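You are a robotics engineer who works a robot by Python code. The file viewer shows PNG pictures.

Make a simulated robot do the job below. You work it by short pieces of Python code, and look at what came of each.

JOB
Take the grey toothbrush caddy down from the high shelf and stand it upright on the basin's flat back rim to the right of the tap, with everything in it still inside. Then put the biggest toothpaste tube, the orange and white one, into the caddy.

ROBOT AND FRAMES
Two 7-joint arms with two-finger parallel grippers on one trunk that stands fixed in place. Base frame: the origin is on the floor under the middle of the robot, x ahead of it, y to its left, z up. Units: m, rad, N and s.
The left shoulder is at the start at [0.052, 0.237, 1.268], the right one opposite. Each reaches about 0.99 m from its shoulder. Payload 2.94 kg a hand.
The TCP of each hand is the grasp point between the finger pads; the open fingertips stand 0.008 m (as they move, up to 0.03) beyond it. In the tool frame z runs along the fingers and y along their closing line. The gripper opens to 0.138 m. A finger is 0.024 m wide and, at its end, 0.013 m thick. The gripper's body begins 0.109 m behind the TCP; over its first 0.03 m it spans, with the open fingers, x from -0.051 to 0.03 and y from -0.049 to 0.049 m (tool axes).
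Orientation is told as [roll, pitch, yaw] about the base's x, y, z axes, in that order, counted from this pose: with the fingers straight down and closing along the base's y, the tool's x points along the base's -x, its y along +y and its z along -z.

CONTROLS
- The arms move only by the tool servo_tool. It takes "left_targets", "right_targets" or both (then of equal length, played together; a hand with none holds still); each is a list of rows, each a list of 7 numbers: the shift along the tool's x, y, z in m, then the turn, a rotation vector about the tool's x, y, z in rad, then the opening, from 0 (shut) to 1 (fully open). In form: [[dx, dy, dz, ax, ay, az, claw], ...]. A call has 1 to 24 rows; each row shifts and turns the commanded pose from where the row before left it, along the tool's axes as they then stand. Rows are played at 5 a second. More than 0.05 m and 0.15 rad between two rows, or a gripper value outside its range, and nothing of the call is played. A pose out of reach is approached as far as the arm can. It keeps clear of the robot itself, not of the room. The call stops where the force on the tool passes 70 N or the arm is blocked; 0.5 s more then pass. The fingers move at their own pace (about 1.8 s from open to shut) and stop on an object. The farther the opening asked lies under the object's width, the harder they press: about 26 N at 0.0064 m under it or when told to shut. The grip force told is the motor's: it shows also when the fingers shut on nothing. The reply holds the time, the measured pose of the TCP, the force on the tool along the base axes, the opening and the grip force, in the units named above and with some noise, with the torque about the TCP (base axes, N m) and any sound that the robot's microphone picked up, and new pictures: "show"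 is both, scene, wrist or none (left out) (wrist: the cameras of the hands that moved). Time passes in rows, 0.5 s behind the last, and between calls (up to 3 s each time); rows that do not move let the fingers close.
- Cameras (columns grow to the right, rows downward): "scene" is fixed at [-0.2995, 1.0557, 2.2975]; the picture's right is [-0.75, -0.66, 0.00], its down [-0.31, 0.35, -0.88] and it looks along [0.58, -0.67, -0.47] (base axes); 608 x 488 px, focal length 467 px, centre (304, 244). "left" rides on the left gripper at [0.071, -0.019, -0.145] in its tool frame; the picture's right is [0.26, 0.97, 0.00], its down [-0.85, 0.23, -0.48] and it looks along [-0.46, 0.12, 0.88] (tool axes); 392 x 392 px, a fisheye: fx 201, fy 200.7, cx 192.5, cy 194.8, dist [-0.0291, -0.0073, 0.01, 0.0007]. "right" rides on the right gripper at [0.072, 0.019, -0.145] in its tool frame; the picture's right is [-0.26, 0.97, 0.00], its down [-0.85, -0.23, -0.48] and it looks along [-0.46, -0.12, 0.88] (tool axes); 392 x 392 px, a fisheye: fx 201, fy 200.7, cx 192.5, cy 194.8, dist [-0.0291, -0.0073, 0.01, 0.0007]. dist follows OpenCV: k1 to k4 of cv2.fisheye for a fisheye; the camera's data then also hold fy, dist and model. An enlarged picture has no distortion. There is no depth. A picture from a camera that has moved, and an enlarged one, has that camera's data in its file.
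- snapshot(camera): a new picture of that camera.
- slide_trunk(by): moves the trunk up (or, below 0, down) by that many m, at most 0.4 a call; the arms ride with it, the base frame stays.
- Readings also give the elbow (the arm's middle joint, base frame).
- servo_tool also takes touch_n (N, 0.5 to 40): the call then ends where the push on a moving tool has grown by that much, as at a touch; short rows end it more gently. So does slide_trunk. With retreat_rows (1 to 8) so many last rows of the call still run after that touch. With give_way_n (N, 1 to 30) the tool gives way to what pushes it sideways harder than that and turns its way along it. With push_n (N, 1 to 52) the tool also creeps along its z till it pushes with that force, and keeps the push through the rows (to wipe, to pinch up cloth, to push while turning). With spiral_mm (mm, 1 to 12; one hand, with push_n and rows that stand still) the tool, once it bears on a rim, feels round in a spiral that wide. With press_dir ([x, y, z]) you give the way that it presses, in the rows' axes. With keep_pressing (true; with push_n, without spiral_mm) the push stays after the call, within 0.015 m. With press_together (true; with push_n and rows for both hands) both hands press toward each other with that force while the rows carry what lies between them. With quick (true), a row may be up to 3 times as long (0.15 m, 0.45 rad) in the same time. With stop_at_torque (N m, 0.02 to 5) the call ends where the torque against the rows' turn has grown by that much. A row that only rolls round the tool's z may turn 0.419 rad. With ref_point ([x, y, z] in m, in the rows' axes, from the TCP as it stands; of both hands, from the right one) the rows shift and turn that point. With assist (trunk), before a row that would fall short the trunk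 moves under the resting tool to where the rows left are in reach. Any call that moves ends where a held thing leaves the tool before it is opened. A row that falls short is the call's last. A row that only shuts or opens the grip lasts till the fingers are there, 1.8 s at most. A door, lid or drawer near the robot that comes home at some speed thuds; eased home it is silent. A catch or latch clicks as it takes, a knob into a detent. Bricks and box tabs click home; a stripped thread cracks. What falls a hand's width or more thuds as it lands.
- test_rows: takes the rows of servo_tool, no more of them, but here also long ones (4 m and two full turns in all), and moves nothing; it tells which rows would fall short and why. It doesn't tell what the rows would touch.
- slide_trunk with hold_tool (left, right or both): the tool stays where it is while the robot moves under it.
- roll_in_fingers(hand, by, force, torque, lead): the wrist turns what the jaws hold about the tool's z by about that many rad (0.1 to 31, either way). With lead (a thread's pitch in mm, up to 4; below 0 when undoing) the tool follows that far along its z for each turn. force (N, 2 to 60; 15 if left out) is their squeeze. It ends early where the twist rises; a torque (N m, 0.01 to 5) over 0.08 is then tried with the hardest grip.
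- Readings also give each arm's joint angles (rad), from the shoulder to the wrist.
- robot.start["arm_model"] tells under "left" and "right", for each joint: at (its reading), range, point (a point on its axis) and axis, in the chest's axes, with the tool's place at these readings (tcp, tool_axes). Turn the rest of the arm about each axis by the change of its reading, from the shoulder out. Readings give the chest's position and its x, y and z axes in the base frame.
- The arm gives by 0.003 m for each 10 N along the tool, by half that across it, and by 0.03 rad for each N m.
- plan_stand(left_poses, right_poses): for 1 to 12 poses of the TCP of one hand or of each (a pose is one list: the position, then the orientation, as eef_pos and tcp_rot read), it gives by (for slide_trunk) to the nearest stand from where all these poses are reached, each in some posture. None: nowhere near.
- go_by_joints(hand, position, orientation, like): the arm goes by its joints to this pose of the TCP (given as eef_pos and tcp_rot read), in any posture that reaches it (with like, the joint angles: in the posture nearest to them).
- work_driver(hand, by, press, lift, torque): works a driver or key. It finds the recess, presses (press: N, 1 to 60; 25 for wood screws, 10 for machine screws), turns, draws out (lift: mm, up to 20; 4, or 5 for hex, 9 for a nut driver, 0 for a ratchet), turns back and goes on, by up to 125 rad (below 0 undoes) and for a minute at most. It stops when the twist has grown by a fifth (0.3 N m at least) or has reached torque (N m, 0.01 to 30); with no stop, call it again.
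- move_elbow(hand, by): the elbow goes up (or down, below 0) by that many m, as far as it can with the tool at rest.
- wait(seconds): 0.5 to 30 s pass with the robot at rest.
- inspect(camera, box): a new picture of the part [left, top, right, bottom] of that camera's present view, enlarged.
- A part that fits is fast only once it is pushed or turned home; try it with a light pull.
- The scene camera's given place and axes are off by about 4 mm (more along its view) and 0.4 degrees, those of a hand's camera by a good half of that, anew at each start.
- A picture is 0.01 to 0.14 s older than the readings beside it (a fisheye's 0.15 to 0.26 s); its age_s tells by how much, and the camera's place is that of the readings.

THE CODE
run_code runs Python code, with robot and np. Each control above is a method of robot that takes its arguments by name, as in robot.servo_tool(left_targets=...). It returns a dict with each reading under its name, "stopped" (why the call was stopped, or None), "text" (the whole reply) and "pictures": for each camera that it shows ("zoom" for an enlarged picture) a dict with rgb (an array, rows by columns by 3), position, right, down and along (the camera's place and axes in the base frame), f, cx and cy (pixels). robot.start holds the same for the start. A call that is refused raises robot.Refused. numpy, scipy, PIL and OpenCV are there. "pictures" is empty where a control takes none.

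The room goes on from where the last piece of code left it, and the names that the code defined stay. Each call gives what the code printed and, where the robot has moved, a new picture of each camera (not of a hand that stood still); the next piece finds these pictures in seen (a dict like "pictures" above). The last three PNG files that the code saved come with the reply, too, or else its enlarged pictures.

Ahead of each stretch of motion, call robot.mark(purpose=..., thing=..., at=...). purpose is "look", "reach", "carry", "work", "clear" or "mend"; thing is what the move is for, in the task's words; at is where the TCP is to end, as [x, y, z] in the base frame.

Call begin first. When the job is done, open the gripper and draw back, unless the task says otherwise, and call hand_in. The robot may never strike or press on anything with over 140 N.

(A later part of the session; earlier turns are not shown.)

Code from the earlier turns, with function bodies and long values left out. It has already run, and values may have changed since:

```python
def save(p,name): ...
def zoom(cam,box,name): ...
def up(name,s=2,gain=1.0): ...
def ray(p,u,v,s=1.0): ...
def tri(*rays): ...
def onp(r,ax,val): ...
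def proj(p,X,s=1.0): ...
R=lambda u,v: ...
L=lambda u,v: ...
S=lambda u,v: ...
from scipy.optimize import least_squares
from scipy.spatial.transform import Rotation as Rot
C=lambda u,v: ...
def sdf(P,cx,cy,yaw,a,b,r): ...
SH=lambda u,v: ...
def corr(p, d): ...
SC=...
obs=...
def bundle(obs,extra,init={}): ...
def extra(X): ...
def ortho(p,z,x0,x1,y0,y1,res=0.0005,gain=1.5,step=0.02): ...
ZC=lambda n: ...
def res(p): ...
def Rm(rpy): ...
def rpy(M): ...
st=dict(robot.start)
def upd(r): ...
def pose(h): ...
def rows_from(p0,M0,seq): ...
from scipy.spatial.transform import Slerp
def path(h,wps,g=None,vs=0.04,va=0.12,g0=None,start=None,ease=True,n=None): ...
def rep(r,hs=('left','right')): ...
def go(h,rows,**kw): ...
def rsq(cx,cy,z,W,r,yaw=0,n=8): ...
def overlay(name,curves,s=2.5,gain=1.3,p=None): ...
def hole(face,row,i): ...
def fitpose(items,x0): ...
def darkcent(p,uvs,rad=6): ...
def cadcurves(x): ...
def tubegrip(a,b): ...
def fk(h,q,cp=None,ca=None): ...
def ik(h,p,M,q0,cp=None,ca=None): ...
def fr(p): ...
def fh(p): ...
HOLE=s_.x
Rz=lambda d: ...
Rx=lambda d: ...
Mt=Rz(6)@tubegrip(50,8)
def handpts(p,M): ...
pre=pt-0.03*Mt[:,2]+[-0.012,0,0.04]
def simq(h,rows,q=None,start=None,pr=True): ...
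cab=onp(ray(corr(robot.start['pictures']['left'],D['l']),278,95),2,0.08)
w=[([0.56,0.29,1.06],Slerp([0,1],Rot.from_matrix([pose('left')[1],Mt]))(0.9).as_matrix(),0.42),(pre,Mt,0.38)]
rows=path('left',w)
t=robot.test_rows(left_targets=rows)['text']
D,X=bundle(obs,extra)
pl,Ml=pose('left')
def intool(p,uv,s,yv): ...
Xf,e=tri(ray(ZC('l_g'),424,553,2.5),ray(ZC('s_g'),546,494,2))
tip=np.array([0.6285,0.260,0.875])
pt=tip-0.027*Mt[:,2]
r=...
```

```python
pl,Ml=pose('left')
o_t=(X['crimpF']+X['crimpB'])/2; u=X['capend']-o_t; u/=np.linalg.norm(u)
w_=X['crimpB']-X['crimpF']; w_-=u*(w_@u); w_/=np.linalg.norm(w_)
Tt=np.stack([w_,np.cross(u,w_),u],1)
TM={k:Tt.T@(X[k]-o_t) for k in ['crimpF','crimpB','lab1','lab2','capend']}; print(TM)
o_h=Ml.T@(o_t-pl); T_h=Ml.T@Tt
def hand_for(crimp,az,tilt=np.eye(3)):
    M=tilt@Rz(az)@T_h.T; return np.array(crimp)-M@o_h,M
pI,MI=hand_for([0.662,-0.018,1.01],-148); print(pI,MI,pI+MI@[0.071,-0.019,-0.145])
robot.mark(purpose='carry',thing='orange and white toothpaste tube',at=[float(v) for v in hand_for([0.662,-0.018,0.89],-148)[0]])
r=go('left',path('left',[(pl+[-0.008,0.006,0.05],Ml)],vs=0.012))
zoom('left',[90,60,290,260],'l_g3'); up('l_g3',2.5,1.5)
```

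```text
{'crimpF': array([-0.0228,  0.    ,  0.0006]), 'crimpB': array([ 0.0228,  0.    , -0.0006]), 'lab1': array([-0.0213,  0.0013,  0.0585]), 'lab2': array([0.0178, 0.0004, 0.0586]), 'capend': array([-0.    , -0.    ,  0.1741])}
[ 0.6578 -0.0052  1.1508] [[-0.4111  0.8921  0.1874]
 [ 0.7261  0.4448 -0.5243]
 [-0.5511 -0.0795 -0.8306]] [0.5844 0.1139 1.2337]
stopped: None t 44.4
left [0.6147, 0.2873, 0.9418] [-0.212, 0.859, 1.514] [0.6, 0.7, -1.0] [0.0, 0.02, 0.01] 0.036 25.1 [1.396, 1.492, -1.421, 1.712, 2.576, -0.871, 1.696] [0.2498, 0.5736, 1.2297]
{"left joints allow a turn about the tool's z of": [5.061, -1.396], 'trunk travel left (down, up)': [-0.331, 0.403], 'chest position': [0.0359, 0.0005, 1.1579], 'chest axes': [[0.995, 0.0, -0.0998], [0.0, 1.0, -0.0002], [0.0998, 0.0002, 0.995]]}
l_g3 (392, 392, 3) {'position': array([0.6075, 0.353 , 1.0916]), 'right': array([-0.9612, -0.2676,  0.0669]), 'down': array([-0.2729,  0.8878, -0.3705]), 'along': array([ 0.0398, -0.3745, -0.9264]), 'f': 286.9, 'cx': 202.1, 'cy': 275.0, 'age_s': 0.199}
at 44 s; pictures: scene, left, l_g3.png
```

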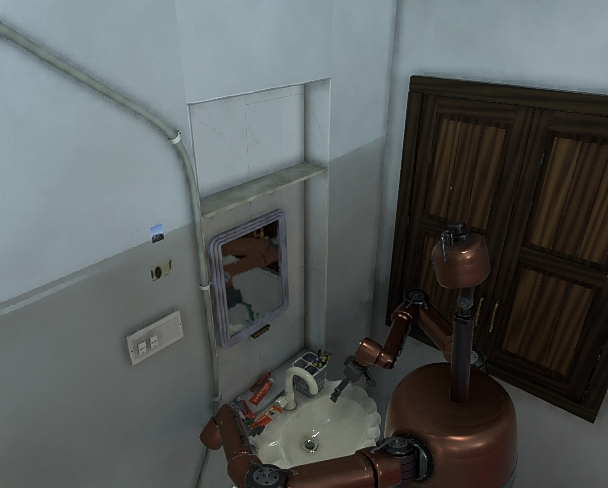

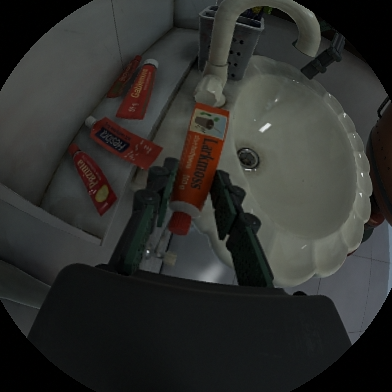

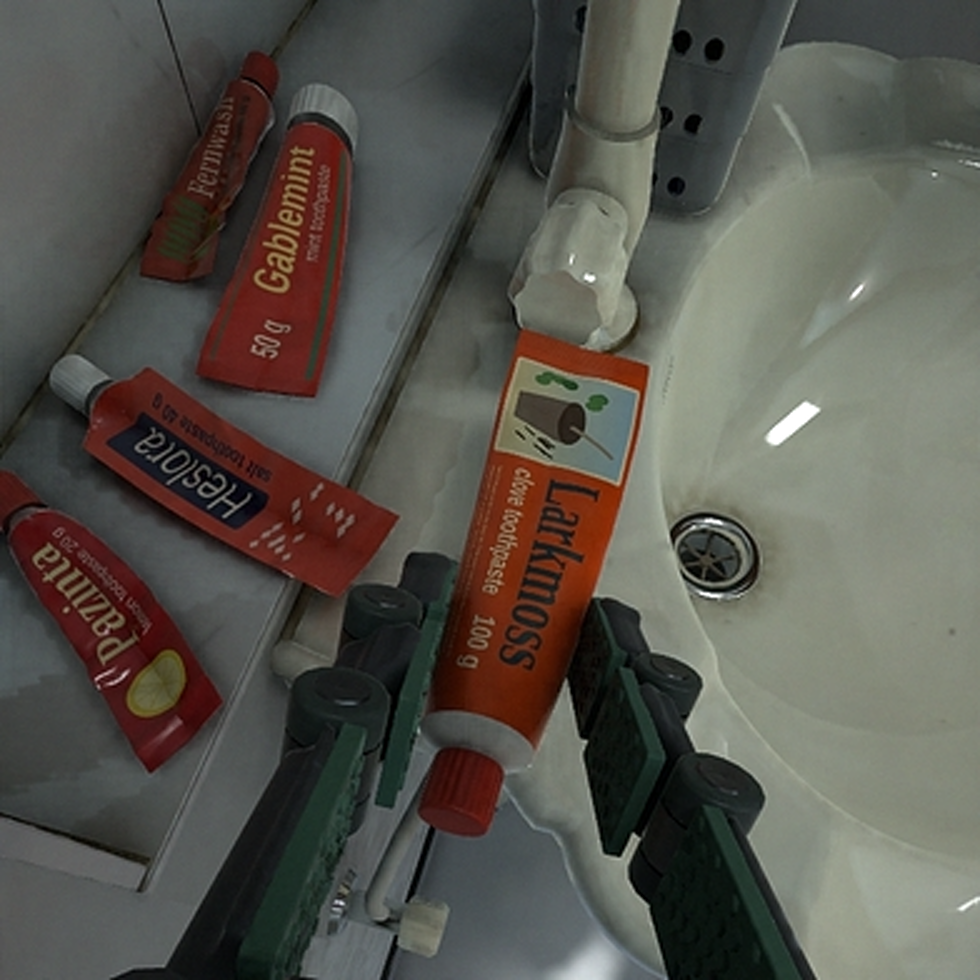

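```python
tapL=np.array([[0.6376,0.077,z] for z in np.arange(0.86,1.02,0.01)]+[[0.575+0.063*np.cos(a_),0.077,1.01+0.063*np.sin(a_)] for a_ in np.linspace(0,np.pi,20)]+[[0.6376,y,0.905] for y in (0.09,0.10,0.11,0.115)])
def box(x0,x1,y0,y1,z0,z1,n=4): return np.array([[x,y,z] for x in np.linspace(x0,x1,n) for y in np.linspace(y0,y1,n) for z in np.linspace(z0,z1,n)])
HP=np.vstack([box(-.051,.03,-.049,.049,-.175,-.109,6),box(-.09,-.05,-.025,.025,-.175,-.115),box(.055,.098,-.04,0,-.18,-.135),box(-.014,.014,-.052,.052,-.109,-.005,6),box(-.012,.012,-.04,.04,-.005,.028)])
TP=o_h+box(-.023,.023,-.003,.003,0,.12,6)@T_h.T
def check(rows,start=None,q=None):
    p,M=start or pose('left'); q=np.array(st['left_joint angles']) if q is None else q
    for r_ in rows:
        p=p+M@r_[:3]; M=M@Rot.from_rotvec(r_[3:6]).as_matrix(); q,e=ik('left',p,M,q); _,_,P,A=fk('left',q)
        H=p+HP@M.T; T=p+TP@M.T; dt=lambda Q:round(np.linalg.norm(Q[:,None]-tapL[None],axis=2).min()-0.015,3)
        print(np.round(q,2),round(e,3),'elb',np.round(P[3],2),'link',np.round(P[5]+0.1*A[5],2),'maxx',np.round(H[H[:,0].argmax()],3),'tap',dt(H),dt(T),'crimp',np.round(p+M@o_h,3))
    return (p,M),q
p3,M3=pose('left'); sl=Slerp([0,1],Rot.from_matrix([M3,MI])); print(np.degrees(Rot.from_matrix(M3.T@MI).as_rotvec()))
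pA,_=hand_for([0.668,0.085,1.115],-148); pB,_=hand_for([0.668,0.0,1.085],-148); pI,MI=hand_for([0.662,-0.018,1.015],-148)
w=[([0.595,0.295,1.03],sl(0.12).as_matrix()),([0.60,0.235,1.17],sl(0.66).as_matrix()),(pA,MI),(pB,MI),(pI,MI)]
rows=path('left',w,vs=0.036,va=0.14); print(len(rows),np.linalg.norm(np.array(rows)[:,:3],axis=1).max(),np.linalg.norm(np.array(rows)[:,3:6],axis=1).max())
s1,q1=check(rows)
print('insert'); check(path('left',[(hand_for([0.662,-0.018,0.89],-148)[0],MI)],start=s1),s1,q1)
print(robot.test_rows(left_targets=rows_from(p3,M3,[(np.array(a_),b_,0.21) for a_,b_ in w]+[(hand_for([0.662,-0.018,0.89],-148)[0],MI,0.21)]))['text'])
```

```text
[-22.9777  -6.1746 154.6598]
27 0.040696080392804035 0.1355463283563398
[ 1.41  1.51 -1.41  1.72  2.57 -0.89  1.68] 0.0 elb [0.25 0.57 1.24] link [0.55 0.42 1.19] maxx [0.663 0.305 0.956] tap 0.137 0.025 crimp [0.617 0.151 0.923]
[ 1.44  1.54 -1.39  1.74  2.57 -0.94  1.64] 0.0 elb [0.24 0.58 1.24] link [0.54 0.42 1.22] maxx [0.657 0.305 0.985] tap 0.149 0.042 crimp [0.604 0.154 0.947]
[ 1.47  1.58 -1.35  1.76  2.56 -1.01  1.57] 0.0 elb [0.23 0.58 1.26] link [0.53 0.42 1.25] maxx [0.649 0.303 1.024] tap 0.169 0.068 crimp [0.586 0.159 0.977]
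[ 1.5   1.58 -1.32  1.75  2.55 -1.07  1.49] 0.0 elb [0.22 0.58 1.26] link [0.53 0.42 1.28] maxx [0.647 0.298 1.051] tap 0.167 0.074 crimp [0.575 0.162 0.995]
[ 1.52  1.58 -1.29  1.73  2.53 -1.12  1.4 ] 0.0 elb [0.23 0.58 1.26] link [0.53 0.42 1.3 ] maxx [0.652 0.391 1.121] tap 0.163 0.079 crimp [0.566 0.164 1.008]
[ 1.54  1.57 -1.26  1.72  2.52 -1.16  1.31] 0.0 elb [0.23 0.57 1.27] link [0.53 0.41 1.31] maxx [0.66  0.417 1.116] tap 0.158 0.076 crimp [0.558 0.167 1.017]
[ 1.55  1.56 -1.24  1.71  2.5  -1.2   1.22] 0.0 elb [0.23 0.57 1.27] link [0.53 0.4  1.33] maxx [0.669 0.405 1.14 ] tap 0.154 0.072 crimp [0.551 0.169 1.024]
[ 1.57  1.54 -1.22  1.71  2.48 -1.23  1.13] 0.0 elb [0.24 0.57 1.27] link [0.53 0.4  1.34] maxx [0.675 0.391 1.162] tap 0.149 0.069 crimp [0.545 0.171 1.029]
[ 1.59  1.53 -1.19  1.71  2.46 -1.26  1.03] 0.0 elb [0.24 0.57 1.27] link [0.53 0.39 1.35] maxx [0.68  0.375 1.184] tap 0.145 0.067 crimp [0.541 0.173 1.033]
[ 1.6   1.52 -1.17  1.71  2.43 -1.29  0.94] 0.0 elb [0.25 0.56 1.28] link [0.53 0.38 1.37] maxx [0.683 0.358 1.205] tap 0.141 0.066 crimp [0.539 0.174 1.036]
[ 1.62  1.5  -1.15  1.71  2.41 -1.31  0.86] 0.0 elb [0.25 0.56 1.28] link [0.52 0.37 1.38] maxx [0.684 0.34  1.225] tap 0.137 0.066 crimp [0.538 0.176 1.038]
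[ 1.63  1.48 -1.13  1.71  2.38 -1.33  0.77] 0.0 elb [0.26 0.56 1.28] link [0.52 0.36 1.39] maxx [0.683 0.321 1.245] tap 0.134 0.066 crimp [0.539 0.176 1.041]
[ 1.65  1.47 -1.11  1.72  2.36 -1.34  0.68] 0.0 elb [0.26 0.55 1.28] link [0.52 0.35 1.4 ] maxx [0.682 0.34  1.233] tap 0.132 0.065 crimp [0.541 0.177 1.045]
[ 1.66  1.45 -1.09  1.72  2.33 -1.36  0.59] 0.0 elb [0.27 0.55 1.29] link [0.51 0.33 1.41] maxx [0.684 0.321 1.255] tap 0.131 0.065 crimp [0.545 0.177 1.049]
[ 1.68  1.42 -1.07  1.72  2.3  -1.38  0.51] 0.0 elb [0.28 0.54 1.29] link [0.51 0.32 1.42] maxx [0.685 0.3   1.277] tap 0.132 0.063 crimp [0.551 0.176 1.056]
[ 1.71  1.38 -1.05  1.7   2.27 -1.4   0.42] 0.0 elb [0.29 0.53 1.29] link [0.51 0.31 1.43] maxx [0.69  0.275 1.302] tap 0.133 0.058 crimp [0.564 0.171 1.066]
[ 1.74  1.32 -1.04  1.65  2.23 -1.43  0.33] 0.0 elb [0.3  0.52 1.3 ] link [0.51 0.29 1.45] maxx [0.697 0.247 1.327] tap 0.136 0.051 crimp [0.583 0.162 1.078]
[ 1.78  1.26 -1.03  1.61  2.19 -1.45  0.24] 0.0 elb [0.32 0.5  1.3 ] link [0.52 0.27 1.46] maxx [0.704 0.216 1.35 ] tap 0.14 0.043 crimp [0.605 0.148 1.09 ]
[ 1.81  1.19 -1.02  1.56  2.15 -1.46  0.14] 0.0 elb [0.34 0.48 1.31] link [0.53 0.24 1.47] maxx [0.709 0.183 1.371] tap 0.144 0.04 crimp [0.627 0.132 1.101]
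[ 1.84  1.12 -1.01  1.52  2.1  -1.47  0.05] 0.0 elb [0.35 0.46 1.31] link [0.53 0.22 1.48] maxx [0.71  0.149 1.387] tap 0.148 0.043 crimp [0.648 0.113 1.11 ]
[ 1.85  1.07 -1.01  1.51  2.06 -1.45 -0.04] 0.0 elb [0.36 0.44 1.32] link [0.53 0.19 1.48] maxx [0.714 0.124 1.262] tap 0.148 0.048 crimp [0.664 0.092 1.115]
[ 1.86  1.03 -1.02  1.53  2.03 -1.43 -0.04] 0.0 elb [0.37 0.43 1.32] link [0.53 0.16 1.48] maxx [0.715 0.092 1.261] tap 0.147 0.051 crimp [0.668 0.063 1.112]
[ 1.87  0.97 -1.04  1.54  2.   -1.38  0.02] 0.0 elb [0.39 0.41 1.32] link [0.53 0.13 1.46] maxx [0.715 0.053 1.249] tap 0.146 0.066 crimp [0.668 0.024 1.1  ]
[ 1.86  0.93 -1.06  1.56  1.96 -1.34  0.06] 0.0 elb [0.39 0.4  1.31] link [0.52 0.11 1.44] maxx [0.715 0.027 1.232] tap 0.143 0.078 crimp [ 0.668 -0.001  1.084]
[ 1.83  0.92 -1.08  1.62  1.93 -1.28  0.09] 0.0 elb [0.4 0.4 1.3] link [0.52 0.1  1.41] maxx [0.713 0.016 1.204] tap 0.128 0.078 crimp [ 0.666 -0.013  1.055]
[ 1.8   0.93 -1.1   1.67  1.9  -1.24  0.11] 0.0 elb [0.4  0.4  1.29] link [0.52 0.09 1.39] maxx [0.71  0.011 1.178] tap 0.113 0.076 crimp [ 0.663 -0.017  1.029]
[ 1.78  0.93 -1.11  1.7   1.88 -1.21  0.12] 0.0 elb [0.4  0.41 1.28] link [0.52 0.09 1.37] maxx [0.709 0.01  1.164] tap 0.104 0.076 crimp [ 0.662 -0.018  1.015]
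insert
[ 1.76  0.93 -1.12  1.71  1.87 -1.2   0.12] 0.0 elb [0.4  0.41 1.28] link [0.52 0.09 1.36] maxx [0.709 0.01  1.153] tap 0.098 0.076 crimp [ 0.662 -0.018  1.005]
[ 1.73  0.94 -1.13  1.74  1.84 -1.16  0.13] 0.0 elb [0.4  0.41 1.27] link [0.52 0.09 1.34] maxx [0.709 0.01  1.132] tap 0.085 0.076 crimp [ 0.662 -0.018  0.984]
[ 1.69  0.94 -1.16  1.77  1.8  -1.12  0.14] 0.0 elb [0.4  0.42 1.25] link [0.52 0.1  1.31] maxx [0.709 0.01  1.101] tap 0.068 0.076 crimp [ 0.662 -0.018  0.952]
[ 1.65  0.94 -1.18  1.8   1.75 -1.07  0.15] 0.0 elb [0.4  0.42 1.24] link [0.52 0.1  1.28] maxx [0.709 0.01  1.07 ] tap 0.051 0.076 crimp [ 0.662 -0.018  0.921]
[ 1.62  0.93 -1.2   1.82  1.72 -1.04  0.15] 0.0 elb [0.4  0.42 1.23] link [0.52 0.1  1.25] maxx [0.709 0.01  1.049] tap 0.035 0.076 crimp [ 0.662 -0.018  0.9  ]
[ 1.61  0.93 -1.21  1.82  1.7  -1.03  0.15] 0.0 elb [0.41 0.42 1.22] link [0.52 0.1  1.24] maxx [0.709 0.01  1.039] tap 0.025 0.076 crimp [ 0.662 -0.018  0.89 ]
every row is in reach
at 44 s; pictures: scene
```

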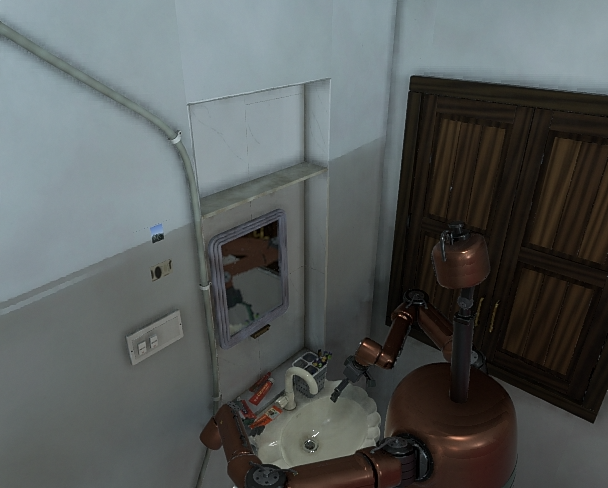

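```python
ls=corr(robot.start['pictures']['left'],D['l']); rs=corr(robot.start['pictures']['right'],D['r'])
print('mirror',tri(ray(ZC('s_mir'),428,830,2),ray(ls,161,212)),tri(ray(ZC('s_mir'),745,630,2),ray(rs,240,222)),tri(ray(corr(seen['scene'],D['s']),278,221),ray(ZC('r_h'),415,122,2.5)))
pA,_=hand_for([0.660,0.075,1.11],-148); pB,_=hand_for([0.664,0.0,1.08],-148)
w=[([0.575,0.295,1.03],sl(0.16).as_matrix()),([0.572,0.24,1.165],sl(0.62).as_matrix()),(pA,sl(0.93).as_matrix()),(pB,MI),(pI,MI)]
rows=path('left',w,vs=0.04,va=0.14,n=24); print(len(rows),np.linalg.norm(np.array(rows)[:,:3],axis=1).max(),np.linalg.norm(np.array(rows)[:,3:6],axis=1).max())
s1,q1=check(rows); print(robot.test_rows(left_targets=rows)['text'])
```

```text
mirror (array([0.782 , 0.2234, 1.2179]), array([0.0014, 0.0014])) (array([ 0.7947, -0.0569,  1.2114]), array([0.0029, 0.0029])) (array([ 0.804 , -0.0569,  1.5714]), array([0.0005, 0.0005]))
24 0.04351565674834889 0.13905162181189346
[ 1.41  1.51 -1.41  1.73  2.57 -0.89  1.67] 0.0 elb [0.24 0.57 1.23] link [0.55 0.42 1.19] maxx [0.661 0.305 0.954] tap 0.137 0.024 crimp [0.615 0.151 0.921]
[ 1.42  1.55 -1.39  1.77  2.56 -0.92  1.62] 0.0 elb [0.23 0.58 1.24] link [0.54 0.42 1.21] maxx [0.65  0.304 0.978] tap 0.147 0.039 crimp [0.596 0.154 0.939]
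[ 1.45  1.6  -1.36  1.8   2.56 -0.98  1.54] 0.0 elb [0.22 0.58 1.25] link [0.52 0.42 1.24] maxx [0.636 0.301 1.012] tap 0.162 0.07 crimp [0.57  0.158 0.964]
[ 1.48  1.62 -1.32  1.82  2.55 -1.03  1.45] 0.0 elb [0.21 0.58 1.26] link [0.51 0.42 1.27] maxx [0.629 0.398 1.086] tap 0.168 0.082 crimp [0.553 0.163 0.983]
[ 1.5   1.62 -1.29  1.81  2.54 -1.09  1.36] 0.0 elb [0.21 0.58 1.27] link [0.51 0.42 1.29] maxx [0.633 0.425 1.085] tap 0.162 0.078 crimp [0.543 0.166 0.996]
[ 1.52  1.62 -1.26  1.8   2.52 -1.13  1.27] 0.0 elb [0.21 0.58 1.27] link [0.51 0.41 1.31] maxx [0.642 0.415 1.112] tap 0.157 0.074 crimp [0.534 0.169 1.007]
[ 1.54  1.61 -1.24  1.8   2.5  -1.17  1.18] 0.0 elb [0.21 0.58 1.27] link [0.51 0.4  1.32] maxx [0.649 0.402 1.137] tap 0.151 0.07 crimp [0.527 0.172 1.016]
[ 1.56  1.6  -1.21  1.8   2.48 -1.21  1.09] 0.0 elb [0.22 0.58 1.27] link [0.51 0.4  1.34] maxx [0.654 0.387 1.162] tap 0.146 0.068 crimp [0.521 0.173 1.023]
[ 1.58  1.59 -1.19  1.8   2.46 -1.24  1.  ] 0.0 elb [0.22 0.57 1.28] link [0.5  0.39 1.35] maxx [0.657 0.37  1.186] tap 0.142 0.067 crimp [0.516 0.175 1.028]
[ 1.6   1.57 -1.16  1.8   2.44 -1.26  0.92] 0.0 elb [0.23 0.57 1.28] link [0.5  0.38 1.37] maxx [0.659 0.352 1.21 ] tap 0.138 0.066 crimp [0.514 0.176 1.034]
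[ 1.62  1.56 -1.14  1.8   2.42 -1.29  0.83] 0.0 elb [0.23 0.57 1.28] link [0.5  0.36 1.38] maxx [0.658 0.332 1.233] tap 0.135 0.065 crimp [0.513 0.176 1.039]
[ 1.64  1.54 -1.12  1.81  2.39 -1.31  0.75] 0.0 elb [0.24 0.56 1.29] link [0.49 0.35 1.39] maxx [0.655 0.311 1.256] tap 0.133 0.065 crimp [0.513 0.176 1.045]
[ 1.66  1.52 -1.09  1.81  2.37 -1.33  0.67] 0.0 elb [0.24 0.56 1.29] link [0.48 0.34 1.41] maxx [0.656 0.329 1.248] tap 0.133 0.064 crimp [0.515 0.175 1.051]
[ 1.69  1.49 -1.07  1.8   2.34 -1.35  0.59] 0.0 elb [0.26 0.55 1.29] link [0.48 0.32 1.42] maxx [0.66  0.305 1.274] tap 0.133 0.061 crimp [0.523 0.171 1.06 ]
[ 1.72  1.42 -1.05  1.76  2.3  -1.38  0.51] 0.0 elb [0.28 0.54 1.3 ] link [0.49 0.3  1.44] maxx [0.671 0.274 1.302] tap 0.133 0.051 crimp [0.542 0.161 1.072]
[ 1.77  1.33 -1.04  1.7   2.25 -1.41  0.43] 0.0 elb [0.3  0.52 1.3 ] link [0.5  0.28 1.45] maxx [0.686 0.238 1.329] tap 0.134 0.037 crimp [0.567 0.145 1.086]
[ 1.81  1.24 -1.04  1.63  2.2  -1.43  0.33] 0.0 elb [0.33 0.49 1.31] link [0.51 0.25 1.47] maxx [0.7   0.199 1.354] tap 0.137 0.027 crimp [0.594 0.124 1.098]
[ 1.84  1.15 -1.03  1.56  2.15 -1.44  0.24] 0.0 elb [0.35 0.47 1.31] link [0.52 0.22 1.48] maxx [0.709 0.158 1.374] tap 0.142 0.03 crimp [0.62  0.101 1.107]
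[ 1.86  1.08 -1.03  1.53  2.1  -1.44  0.15] 0.0 elb [0.36 0.44 1.32] link [0.53 0.19 1.48] maxx [0.711 0.117 1.386] tap 0.146 0.039 crimp [0.641 0.076 1.111]
[ 1.87  1.01 -1.04  1.54  2.04 -1.4   0.1 ] 0.0 elb [0.38 0.42 1.32] link [0.53 0.15 1.47] maxx [0.708 0.079 1.249] tap 0.145 0.052 crimp [0.652 0.043 1.105]
[ 1.87  0.95 -1.06  1.57  1.98 -1.34  0.08] 0.0 elb [0.39 0.4  1.31] link [0.52 0.11 1.45] maxx [0.711 0.036 1.234] tap 0.141 0.07 crimp [0.662 0.006 1.087]
[ 1.84  0.93 -1.08  1.62  1.94 -1.29  0.09] 0.0 elb [0.4 0.4 1.3] link [0.52 0.1  1.42] maxx [0.711 0.018 1.208] tap 0.128 0.076 crimp [ 0.664 -0.011  1.059]
[ 1.8   0.93 -1.1   1.67  1.9  -1.24  0.11] 0.0 elb [0.4  0.4  1.29] link [0.52 0.09 1.39] maxx [0.71  0.011 1.18 ] tap 0.113 0.076 crimp [ 0.663 -0.017  1.031]
[ 1.78  0.93 -1.11  1.7   1.88 -1.21  0.12] 0.0 elb [0.4  0.41 1.28] link [0.52 0.09 1.37] maxx [0.709 0.01  1.164] tap 0.104 0.076 crimp [ 0.662 -0.018  1.015]
every row is in reach
at 44 s; pictures: scene
```

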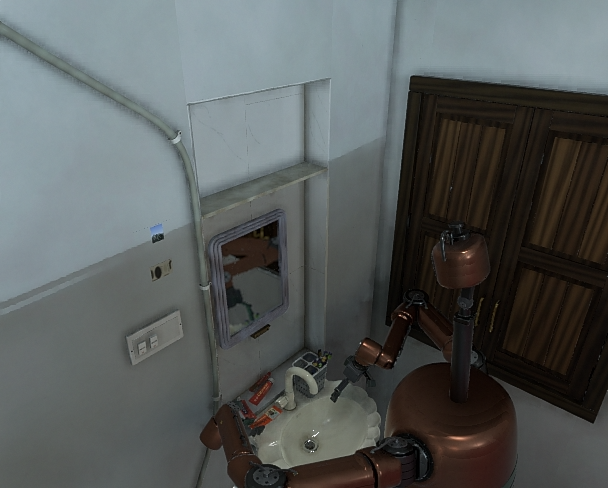

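```python
w=[([0.568,0.295,1.03],sl(0.16).as_matrix()),([0.563,0.24,1.175],sl(0.62).as_matrix()),(pA+[0,0,0.005],sl(0.93).as_matrix()),(pB,MI),(pI,MI)]
rows=path('left',w,vs=0.04,va=0.14,n=24)
t=robot.test_rows(left_targets=rows)['text']; print(t)
if 'every row' in t:
    r=go('left',rows); print(pI,rpy(MI))
    zoom('left',[150,45,280,175],'l_i'); up('l_i',2.5,1.6)
    zoom('scene',[275,325,355,400],'s_i'); up('s_i',2,1.8)
    zoom('right',[180,180,320,310],'r_i'); up('r_i',2.5,1.5)
```

```text
every row is in reach
stopped: None t 49.8
left [0.6585, -0.007, 1.1548] [-0.09, -0.586, -1.061] [-0.2, -0.3, -0.4] [-0.01, -0.03, 0.02] 0.036 25.0 [1.763, 0.927, -1.096, 1.702, 1.862, -1.216, 0.122] [0.401, 0.4064, 1.2811]
{"left joints allow a turn about the tool's z of": [3.142, -3.491], 'trunk travel left (down, up)': [-0.331, 0.403], 'chest position': [0.0352, 0.0001, 1.159], 'chest axes': [[0.9952, 0.0, -0.0984], [0.0, 1.0, 0.0], [0.0984, 0.0, 0.9952]]}
[ 0.6578 -0.0052  1.1558] [-0.0954 -0.5837 -1.0556]
l_i (392, 392, 3) {'position': array([0.5848, 0.1142, 1.2383]), 'right': array([ 0.7558,  0.618 , -0.2164]), 'down': array([ 0.4599, -0.2657,  0.8473]), 'along': array([ 0.4662, -0.7399, -0.4851]), 'f': 411.0, 'cx': 126.2, 'cy': 432.6, 'age_s': 0.199}
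s_i (488, 608, 3) {'position': array([-0.2995,  1.0557,  2.2975]), 'right': array([-0.7526, -0.6585,  0.    ]), 'down': array([-0.3073,  0.3512, -0.8845]), 'along': array([ 0.5824, -0.6656, -0.4666]), 'f': 3037.1, 'cx': 232.4, 'cy': -527.0, 'age_s': 0.015}
r_i (392, 392, 3) {'position': array([ 0.3627, -0.0588,  1.0522]), 'right': array([0.2433, 0.9653, 0.0949]), 'down': array([ 0.6326, -0.2322,  0.7388]), 'along': array([ 0.7352, -0.1197, -0.6671]), 'f': 409.3, 'cx': 28.8, 'cy': 49.4, 'age_s': 0.234}
at 50 s; pictures: scene, left, l_i.png, s_i.png, r_i.png
```

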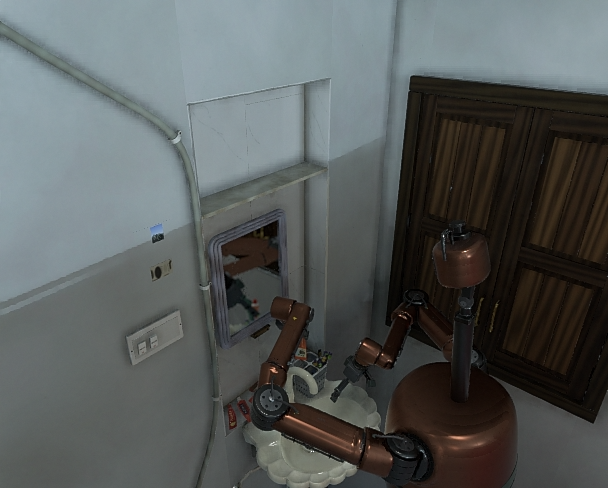

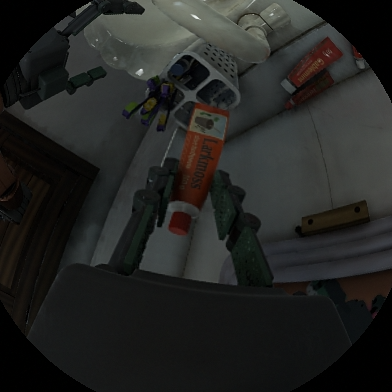

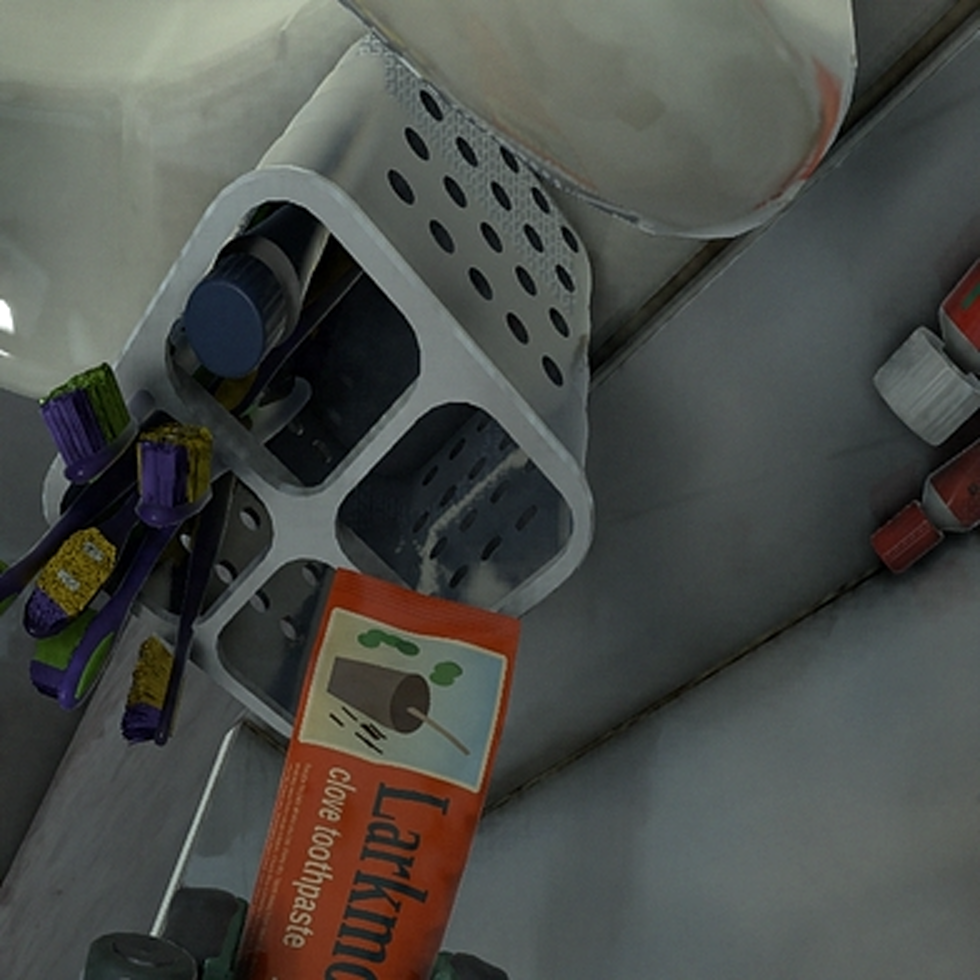

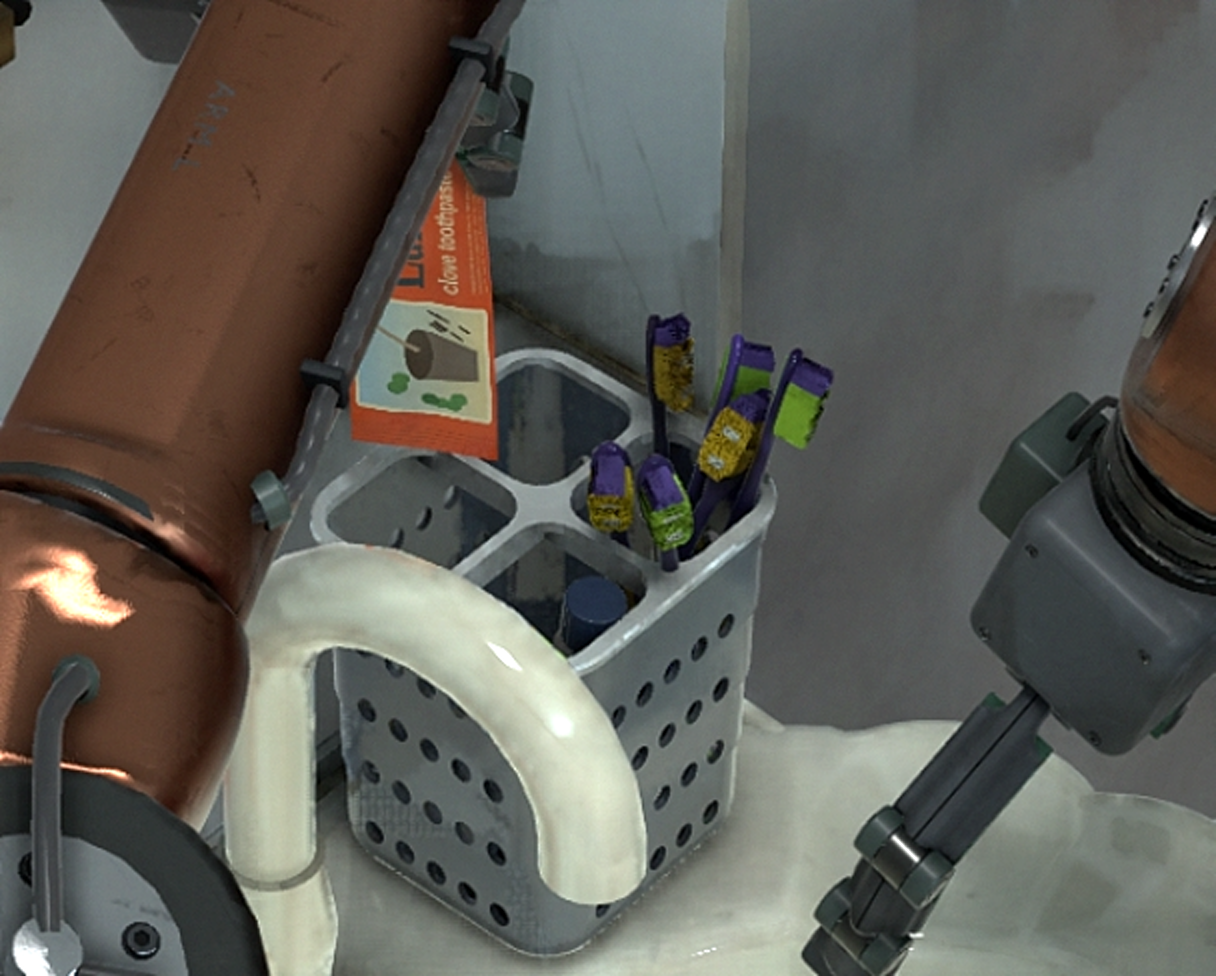

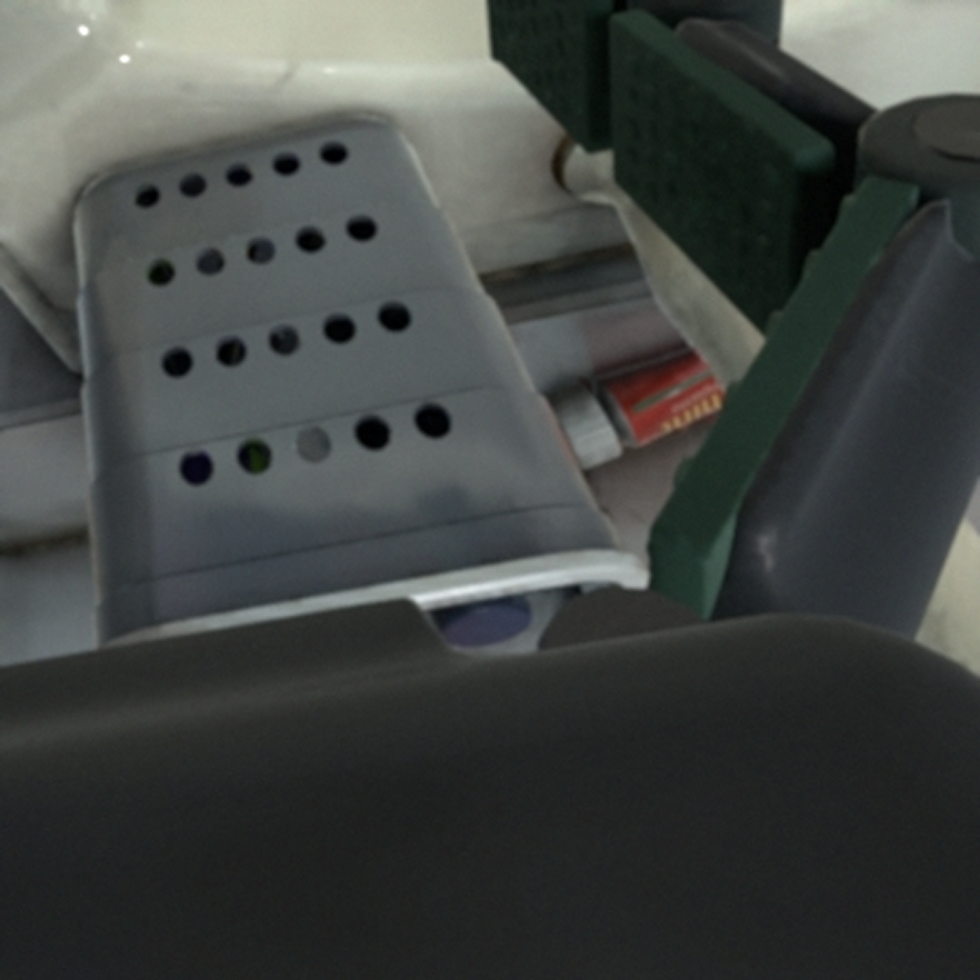

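```python
p4,M4=pose('left'); SC.update(l_i=2.5,s_i=2,r_i=2.5)
TW={k:p4+M4@(o_h+T_h@v) for k,v in TM.items()}
print(TW); print(proj(ZC('l_i'),[TW['crimpF'],TW['crimpB']],2.5),proj(ZC('s_i'),[TW['crimpF'],TW['crimpB']],2))
print('tri',tri(ray(ZC('l_i'),521,618,2.5),ray(ZC('s_i'),352,440,2)),tri(ray(ZC('l_i'),337,568,2.5),ray(ZC('s_i'),499,459,2)))
itl=[(ZC('l_i'),2.5,hole('L',r_,i),uv) for r_,i,uv in [(3,0,(401,186)),(3,1,(442,235)),(3,2,(481,283)),(3,3,(517,327)),(3,4,(553,369)),(2,0,(417,143)),(2,2,(491,237)),(2,4,(559,321)),(1,0,(431,103)),(1,4,(565,279)),(0,4,(570,239))]]
itr=[(ZC('r_i'),2.5,hole('F',r_,i),uv) for r_,i,uv in [(0,0,(147,195)),(0,4,(334,153)),(1,0,(161,271)),(1,4,(361,228)),(2,0,(177,361)),(2,4,(394,317)),(3,0,(197,467)),(3,4,(433,421))]]
its=[(ZC('s_i'),2,hole(f_,r_,i),uv) for f_,r_,i,uv in [('L',0,4,(374,832)),('L',0,0,(500,913)),('L',2,4,(367,710)),('L',2,0,(493,791)),('F',3,0,(726,626)),('F',0,0,(711,812)),('F',3,3,(645,694))]]
for it in (itl,itr,itl+itr+its): print(fitpose(it,[0.64,-0.05,0.858,0,0,0]))
holeI=[(337,522),(348,493),(390,447),(425,413),(455,401),(485,412),(520,452),(558,492),(571,520),(560,548),(500,600),(350,555)]
def fh2(p,z):
    A=np.array([onp(ray(ZC('l_i'),u,v,2.5),2,z) for u,v in holeI]); return sdf(A,p[0],p[1],p[2],p[3],p[3],p[4])
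for z in (0.988,0.991,0.994): print(z,least_squares(fh2,[0.66,-0.02,0,0.05,0.012],args=(z,)).x)
```

```text
{'crimpF': array([ 0.6828, -0.0078,  1.0147]), 'crimpB': array([ 0.644 , -0.0318,  1.0133]), 'lab1': array([ 0.6819, -0.0097,  1.0726]), 'lab2': array([ 0.6482, -0.0295,  1.0725]), 'capend': array([ 0.6625, -0.0198,  1.1881])}
[[522.759  604.982 ]
 [339.3615 553.2817]] [[345.4622 444.676 ]
 [491.4736 464.5621]]
tri (array([ 0.6864, -0.0133,  1.0105]), array([0.0009, 0.0009])) (array([ 0.6472, -0.0385,  1.0089]), array([0.0004, 0.0004]))
(array([ 0.6391, -0.0486,  0.8514,  0.0043,  0.0047, -0.0074]), np.float64(0.8449783990165247))
(array([ 0.6447, -0.052 ,  0.8552,  0.0012,  0.0169, -0.0072]), np.float64(0.5099553937437316))
(array([ 0.6414, -0.0487,  0.8571, -0.0128,  0.0057,  0.0523]), np.float64(6.005467243318515))
0.988 [ 0.6657 -0.0209  0.019   0.0483  0.0115]
0.991 [ 0.6647 -0.0194  0.019   0.0478  0.0113]
0.994 [ 0.6637 -0.0178  0.019   0.0472  0.0112]
at 50 s; pictures: none, as the robot has not moved
```

```python
pE=np.array([p4[0]+0.0005,p4[1]+0.002,1.029])
robot.mark(purpose='carry',thing='orange and white toothpaste tube',at=[float(v) for v in pE])
r=go('left',path('left',[([pE[0],pE[1],p4[2]-0.014],M4),(pE,M4)],vs=0.009),touch_n=2.5)
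zoom('left',[110,50,310,250],'l_j'); up('l_j',2.5,1.6)
zoom('scene',[265,325,355,410],'s_j'); up('s_j',2,1.8)
zoom('right',[180,180,320,310],'r_j'); up('r_j',2.5,1.5)
```

```text
stopped: None t 55.5
left [0.6587, -0.0025, 1.0305] [-0.093, -0.583, -1.058] [-1.3, 0.3, 0.1] [0.01, 0.1, -0.02] 0.0358 25.1 [1.6, 0.932, -1.206, 1.822, 1.698, -1.03, 0.148] [0.4008, 0.4276, 1.2227]
{"left joints allow a turn about the tool's z of": [3.142, -3.491], 'trunk travel left (down, up)': [-0.331, 0.403], 'chest position': [0.0353, 0.0007, 1.1596], 'chest axes': [[0.9951, 0.0, -0.0987], [0.0, 1.0, 0.0], [0.0987, 0.0, 0.9951]]}
l_j (392, 392, 3) {'position': array([0.5867, 0.1165, 1.1135]), 'right': array([ 0.7551,  0.6183, -0.218 ]), 'down': array([ 0.4633, -0.2678,  0.8448]), 'along': array([ 0.464 , -0.7389, -0.4887]), 'f': 271.4, 'cx': 151.9, 'cy': 299.5, 'age_s': 0.199}
s_j (488, 608, 3) {'position': array([-0.2995,  1.0557,  2.2975]), 'right': array([-0.7526, -0.6585,  0.    ]), 'down': array([-0.3073,  0.3512, -0.8845]), 'along': array([ 0.5824, -0.6656, -0.4666]), 'f': 2679.8, 'cx': 269.6, 'cy': -465.0, 'age_s': 0.015}
r_j (392, 392, 3) {'position': array([ 0.3627, -0.0588,  1.0521]), 'right': array([0.2433, 0.9653, 0.0949]), 'down': array([ 0.6325, -0.2321,  0.7389]), 'along': array([ 0.7352, -0.1198, -0.6671]), 'f': 409.3, 'cx': 28.8, 'cy': 49.4, 'age_s': 0.233}
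at 56 s; pictures: scene, left, l_j.png, s_j.png, r_j.png
```

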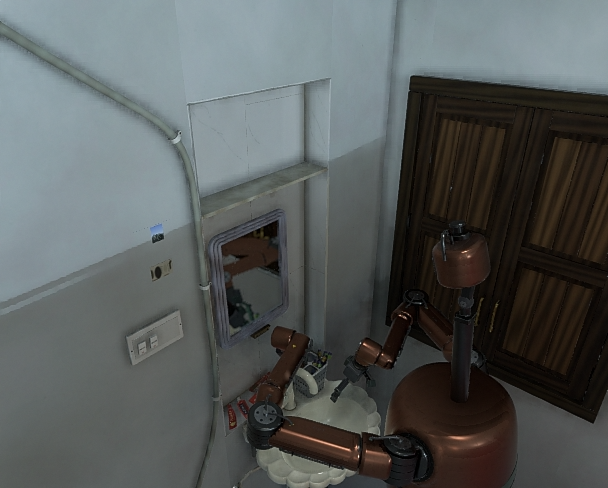

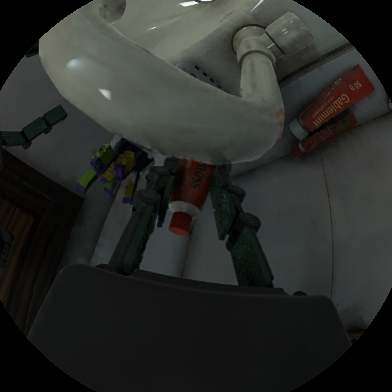

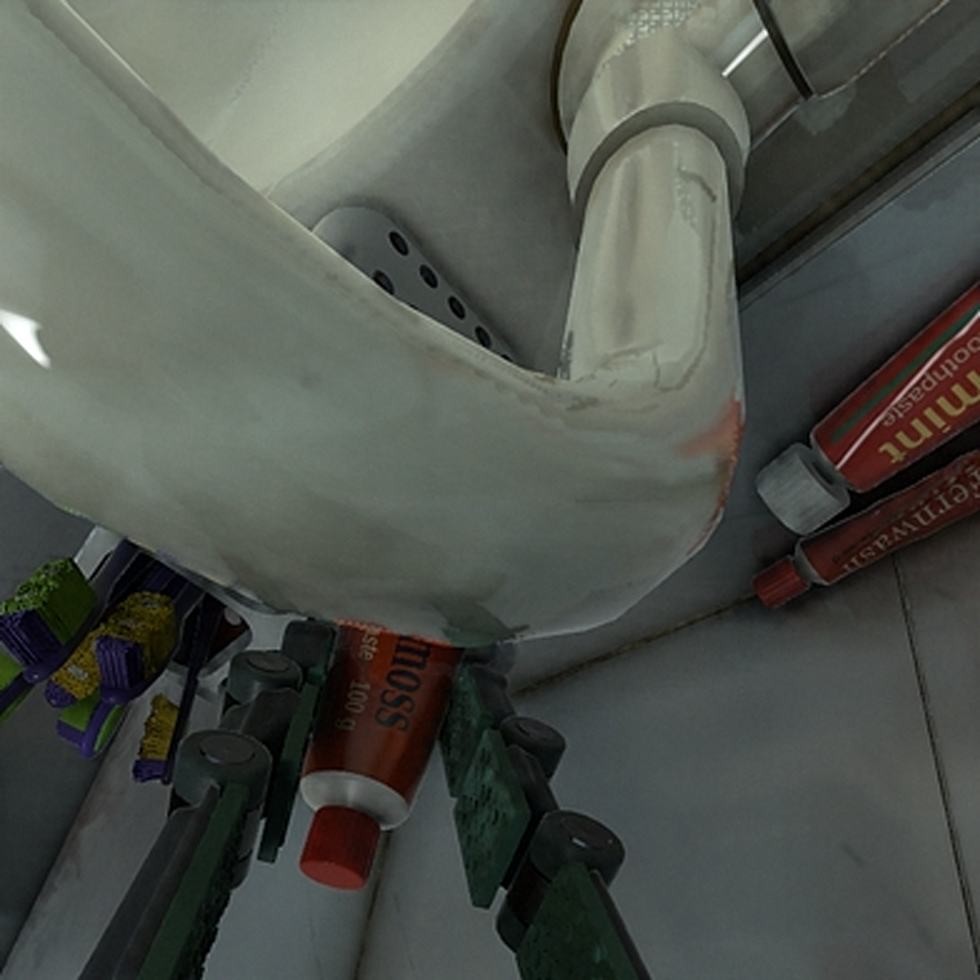

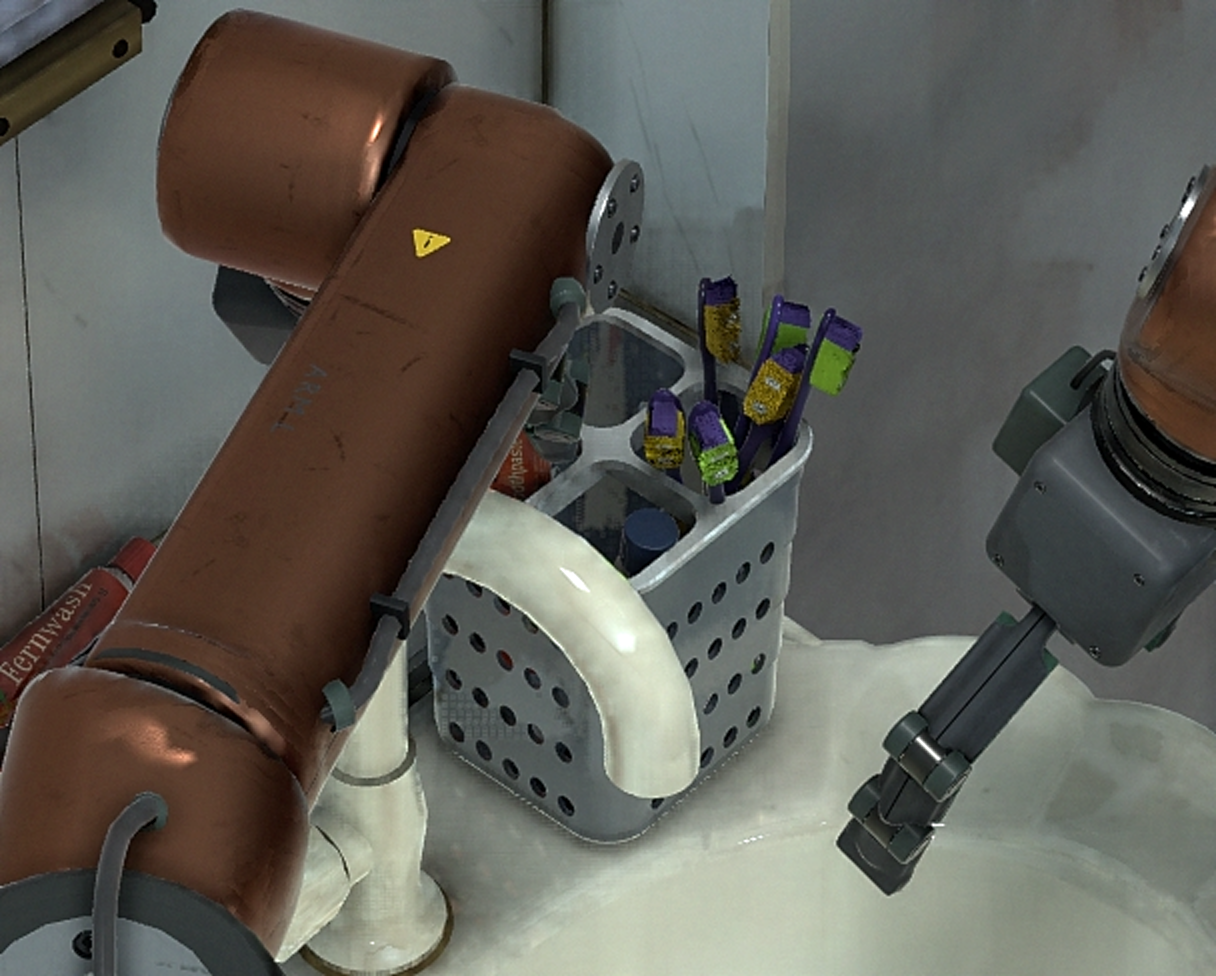

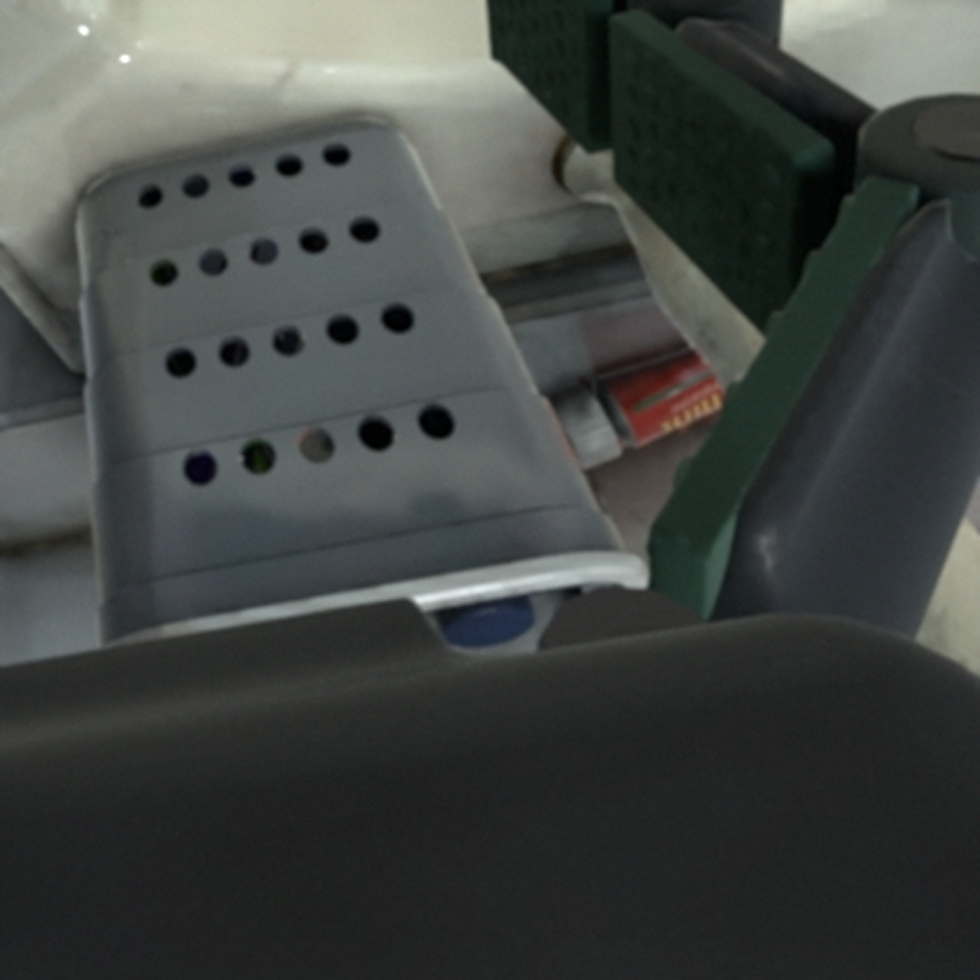

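```python
p5,M5=pose('left')
pF=np.array([0.60,0.07,1.21])
robot.mark(purpose='clear',thing='orange and white toothpaste tube',at=[float(v) for v in pF])
rows=[[0,0,0,0,0,0,0.29],[0,0,0,0,0,0,0.40],[0,0,0,0,0,0,0.40]]+path('left',[(p5+[-0.008,0.02,0.07],M5,0.42),(pF,M5,1.0)],g0=0.40,vs=0.022)
t=robot.test_rows(left_targets=rows)['text']; print(t)
if 'every row' in t:
    r=go('left',rows)
    zoom('left',[160,60,320,220],'l_k'); up('l_k',2.5,1.6)
    zoom('scene',[215,330,355,460],'s_k'); up('s_k',2,1.8)
    zoom('right',[180,180,320,310],'r_k'); up('r_k',2.5,1.5)
```

```text
every row is in reach
stopped: None t 59.7
left [0.5988, 0.0697, 1.2083] [-0.089, -0.581, -1.061] [1.4, 0.0, -0.3] [0.01, 0.0, 0.01] 0.1379 0.0 [1.796, 1.164, -1.018, 1.866, 2.019, -1.293, 0.119] [0.3444, 0.4741, 1.308]
{"left joints allow a turn about the tool's z of": [3.142, -3.491], 'trunk travel left (down, up)': [-0.331, 0.403], 'chest position': [0.0359, 0.0006, 1.1584], 'chest axes': [[0.9951, 0.0, -0.0993], [0.0, 1.0, -0.0001], [0.0993, 0.0001, 0.9951]]}
l_k (392, 392, 3) {'position': array([0.5267, 0.1895, 1.2925]), 'right': array([ 0.7564,  0.6177, -0.2152]), 'down': array([ 0.4601, -0.2684,  0.8463]), 'along': array([ 0.465 , -0.7393, -0.4872]), 'f': 338.2, 'cx': 68.0, 'cy': 341.4, 'age_s': 0.203}
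s_k (488, 608, 3) {'position': array([-0.2995,  1.0557,  2.2975]), 'right': array([-0.7526, -0.6585,  0.    ]), 'down': array([-0.3073,  0.3512, -0.8845]), 'along': array([ 0.5824, -0.6656, -0.4666]), 'f': 1752.2, 'cx': 375.3, 'cy': -322.8, 'age_s': 0.019}
r_k (392, 392, 3) {'position': array([ 0.3626, -0.0587,  1.0521]), 'right': array([0.2435, 0.9653, 0.0948]), 'down': array([ 0.6325, -0.2322,  0.7389]), 'along': array([ 0.7352, -0.1199, -0.6671]), 'f': 409.3, 'cx': 28.8, 'cy': 49.4, 'age_s': 0.204}
at 60 s; pictures: scene, left, l_k.png, s_k.png, r_k.png
```

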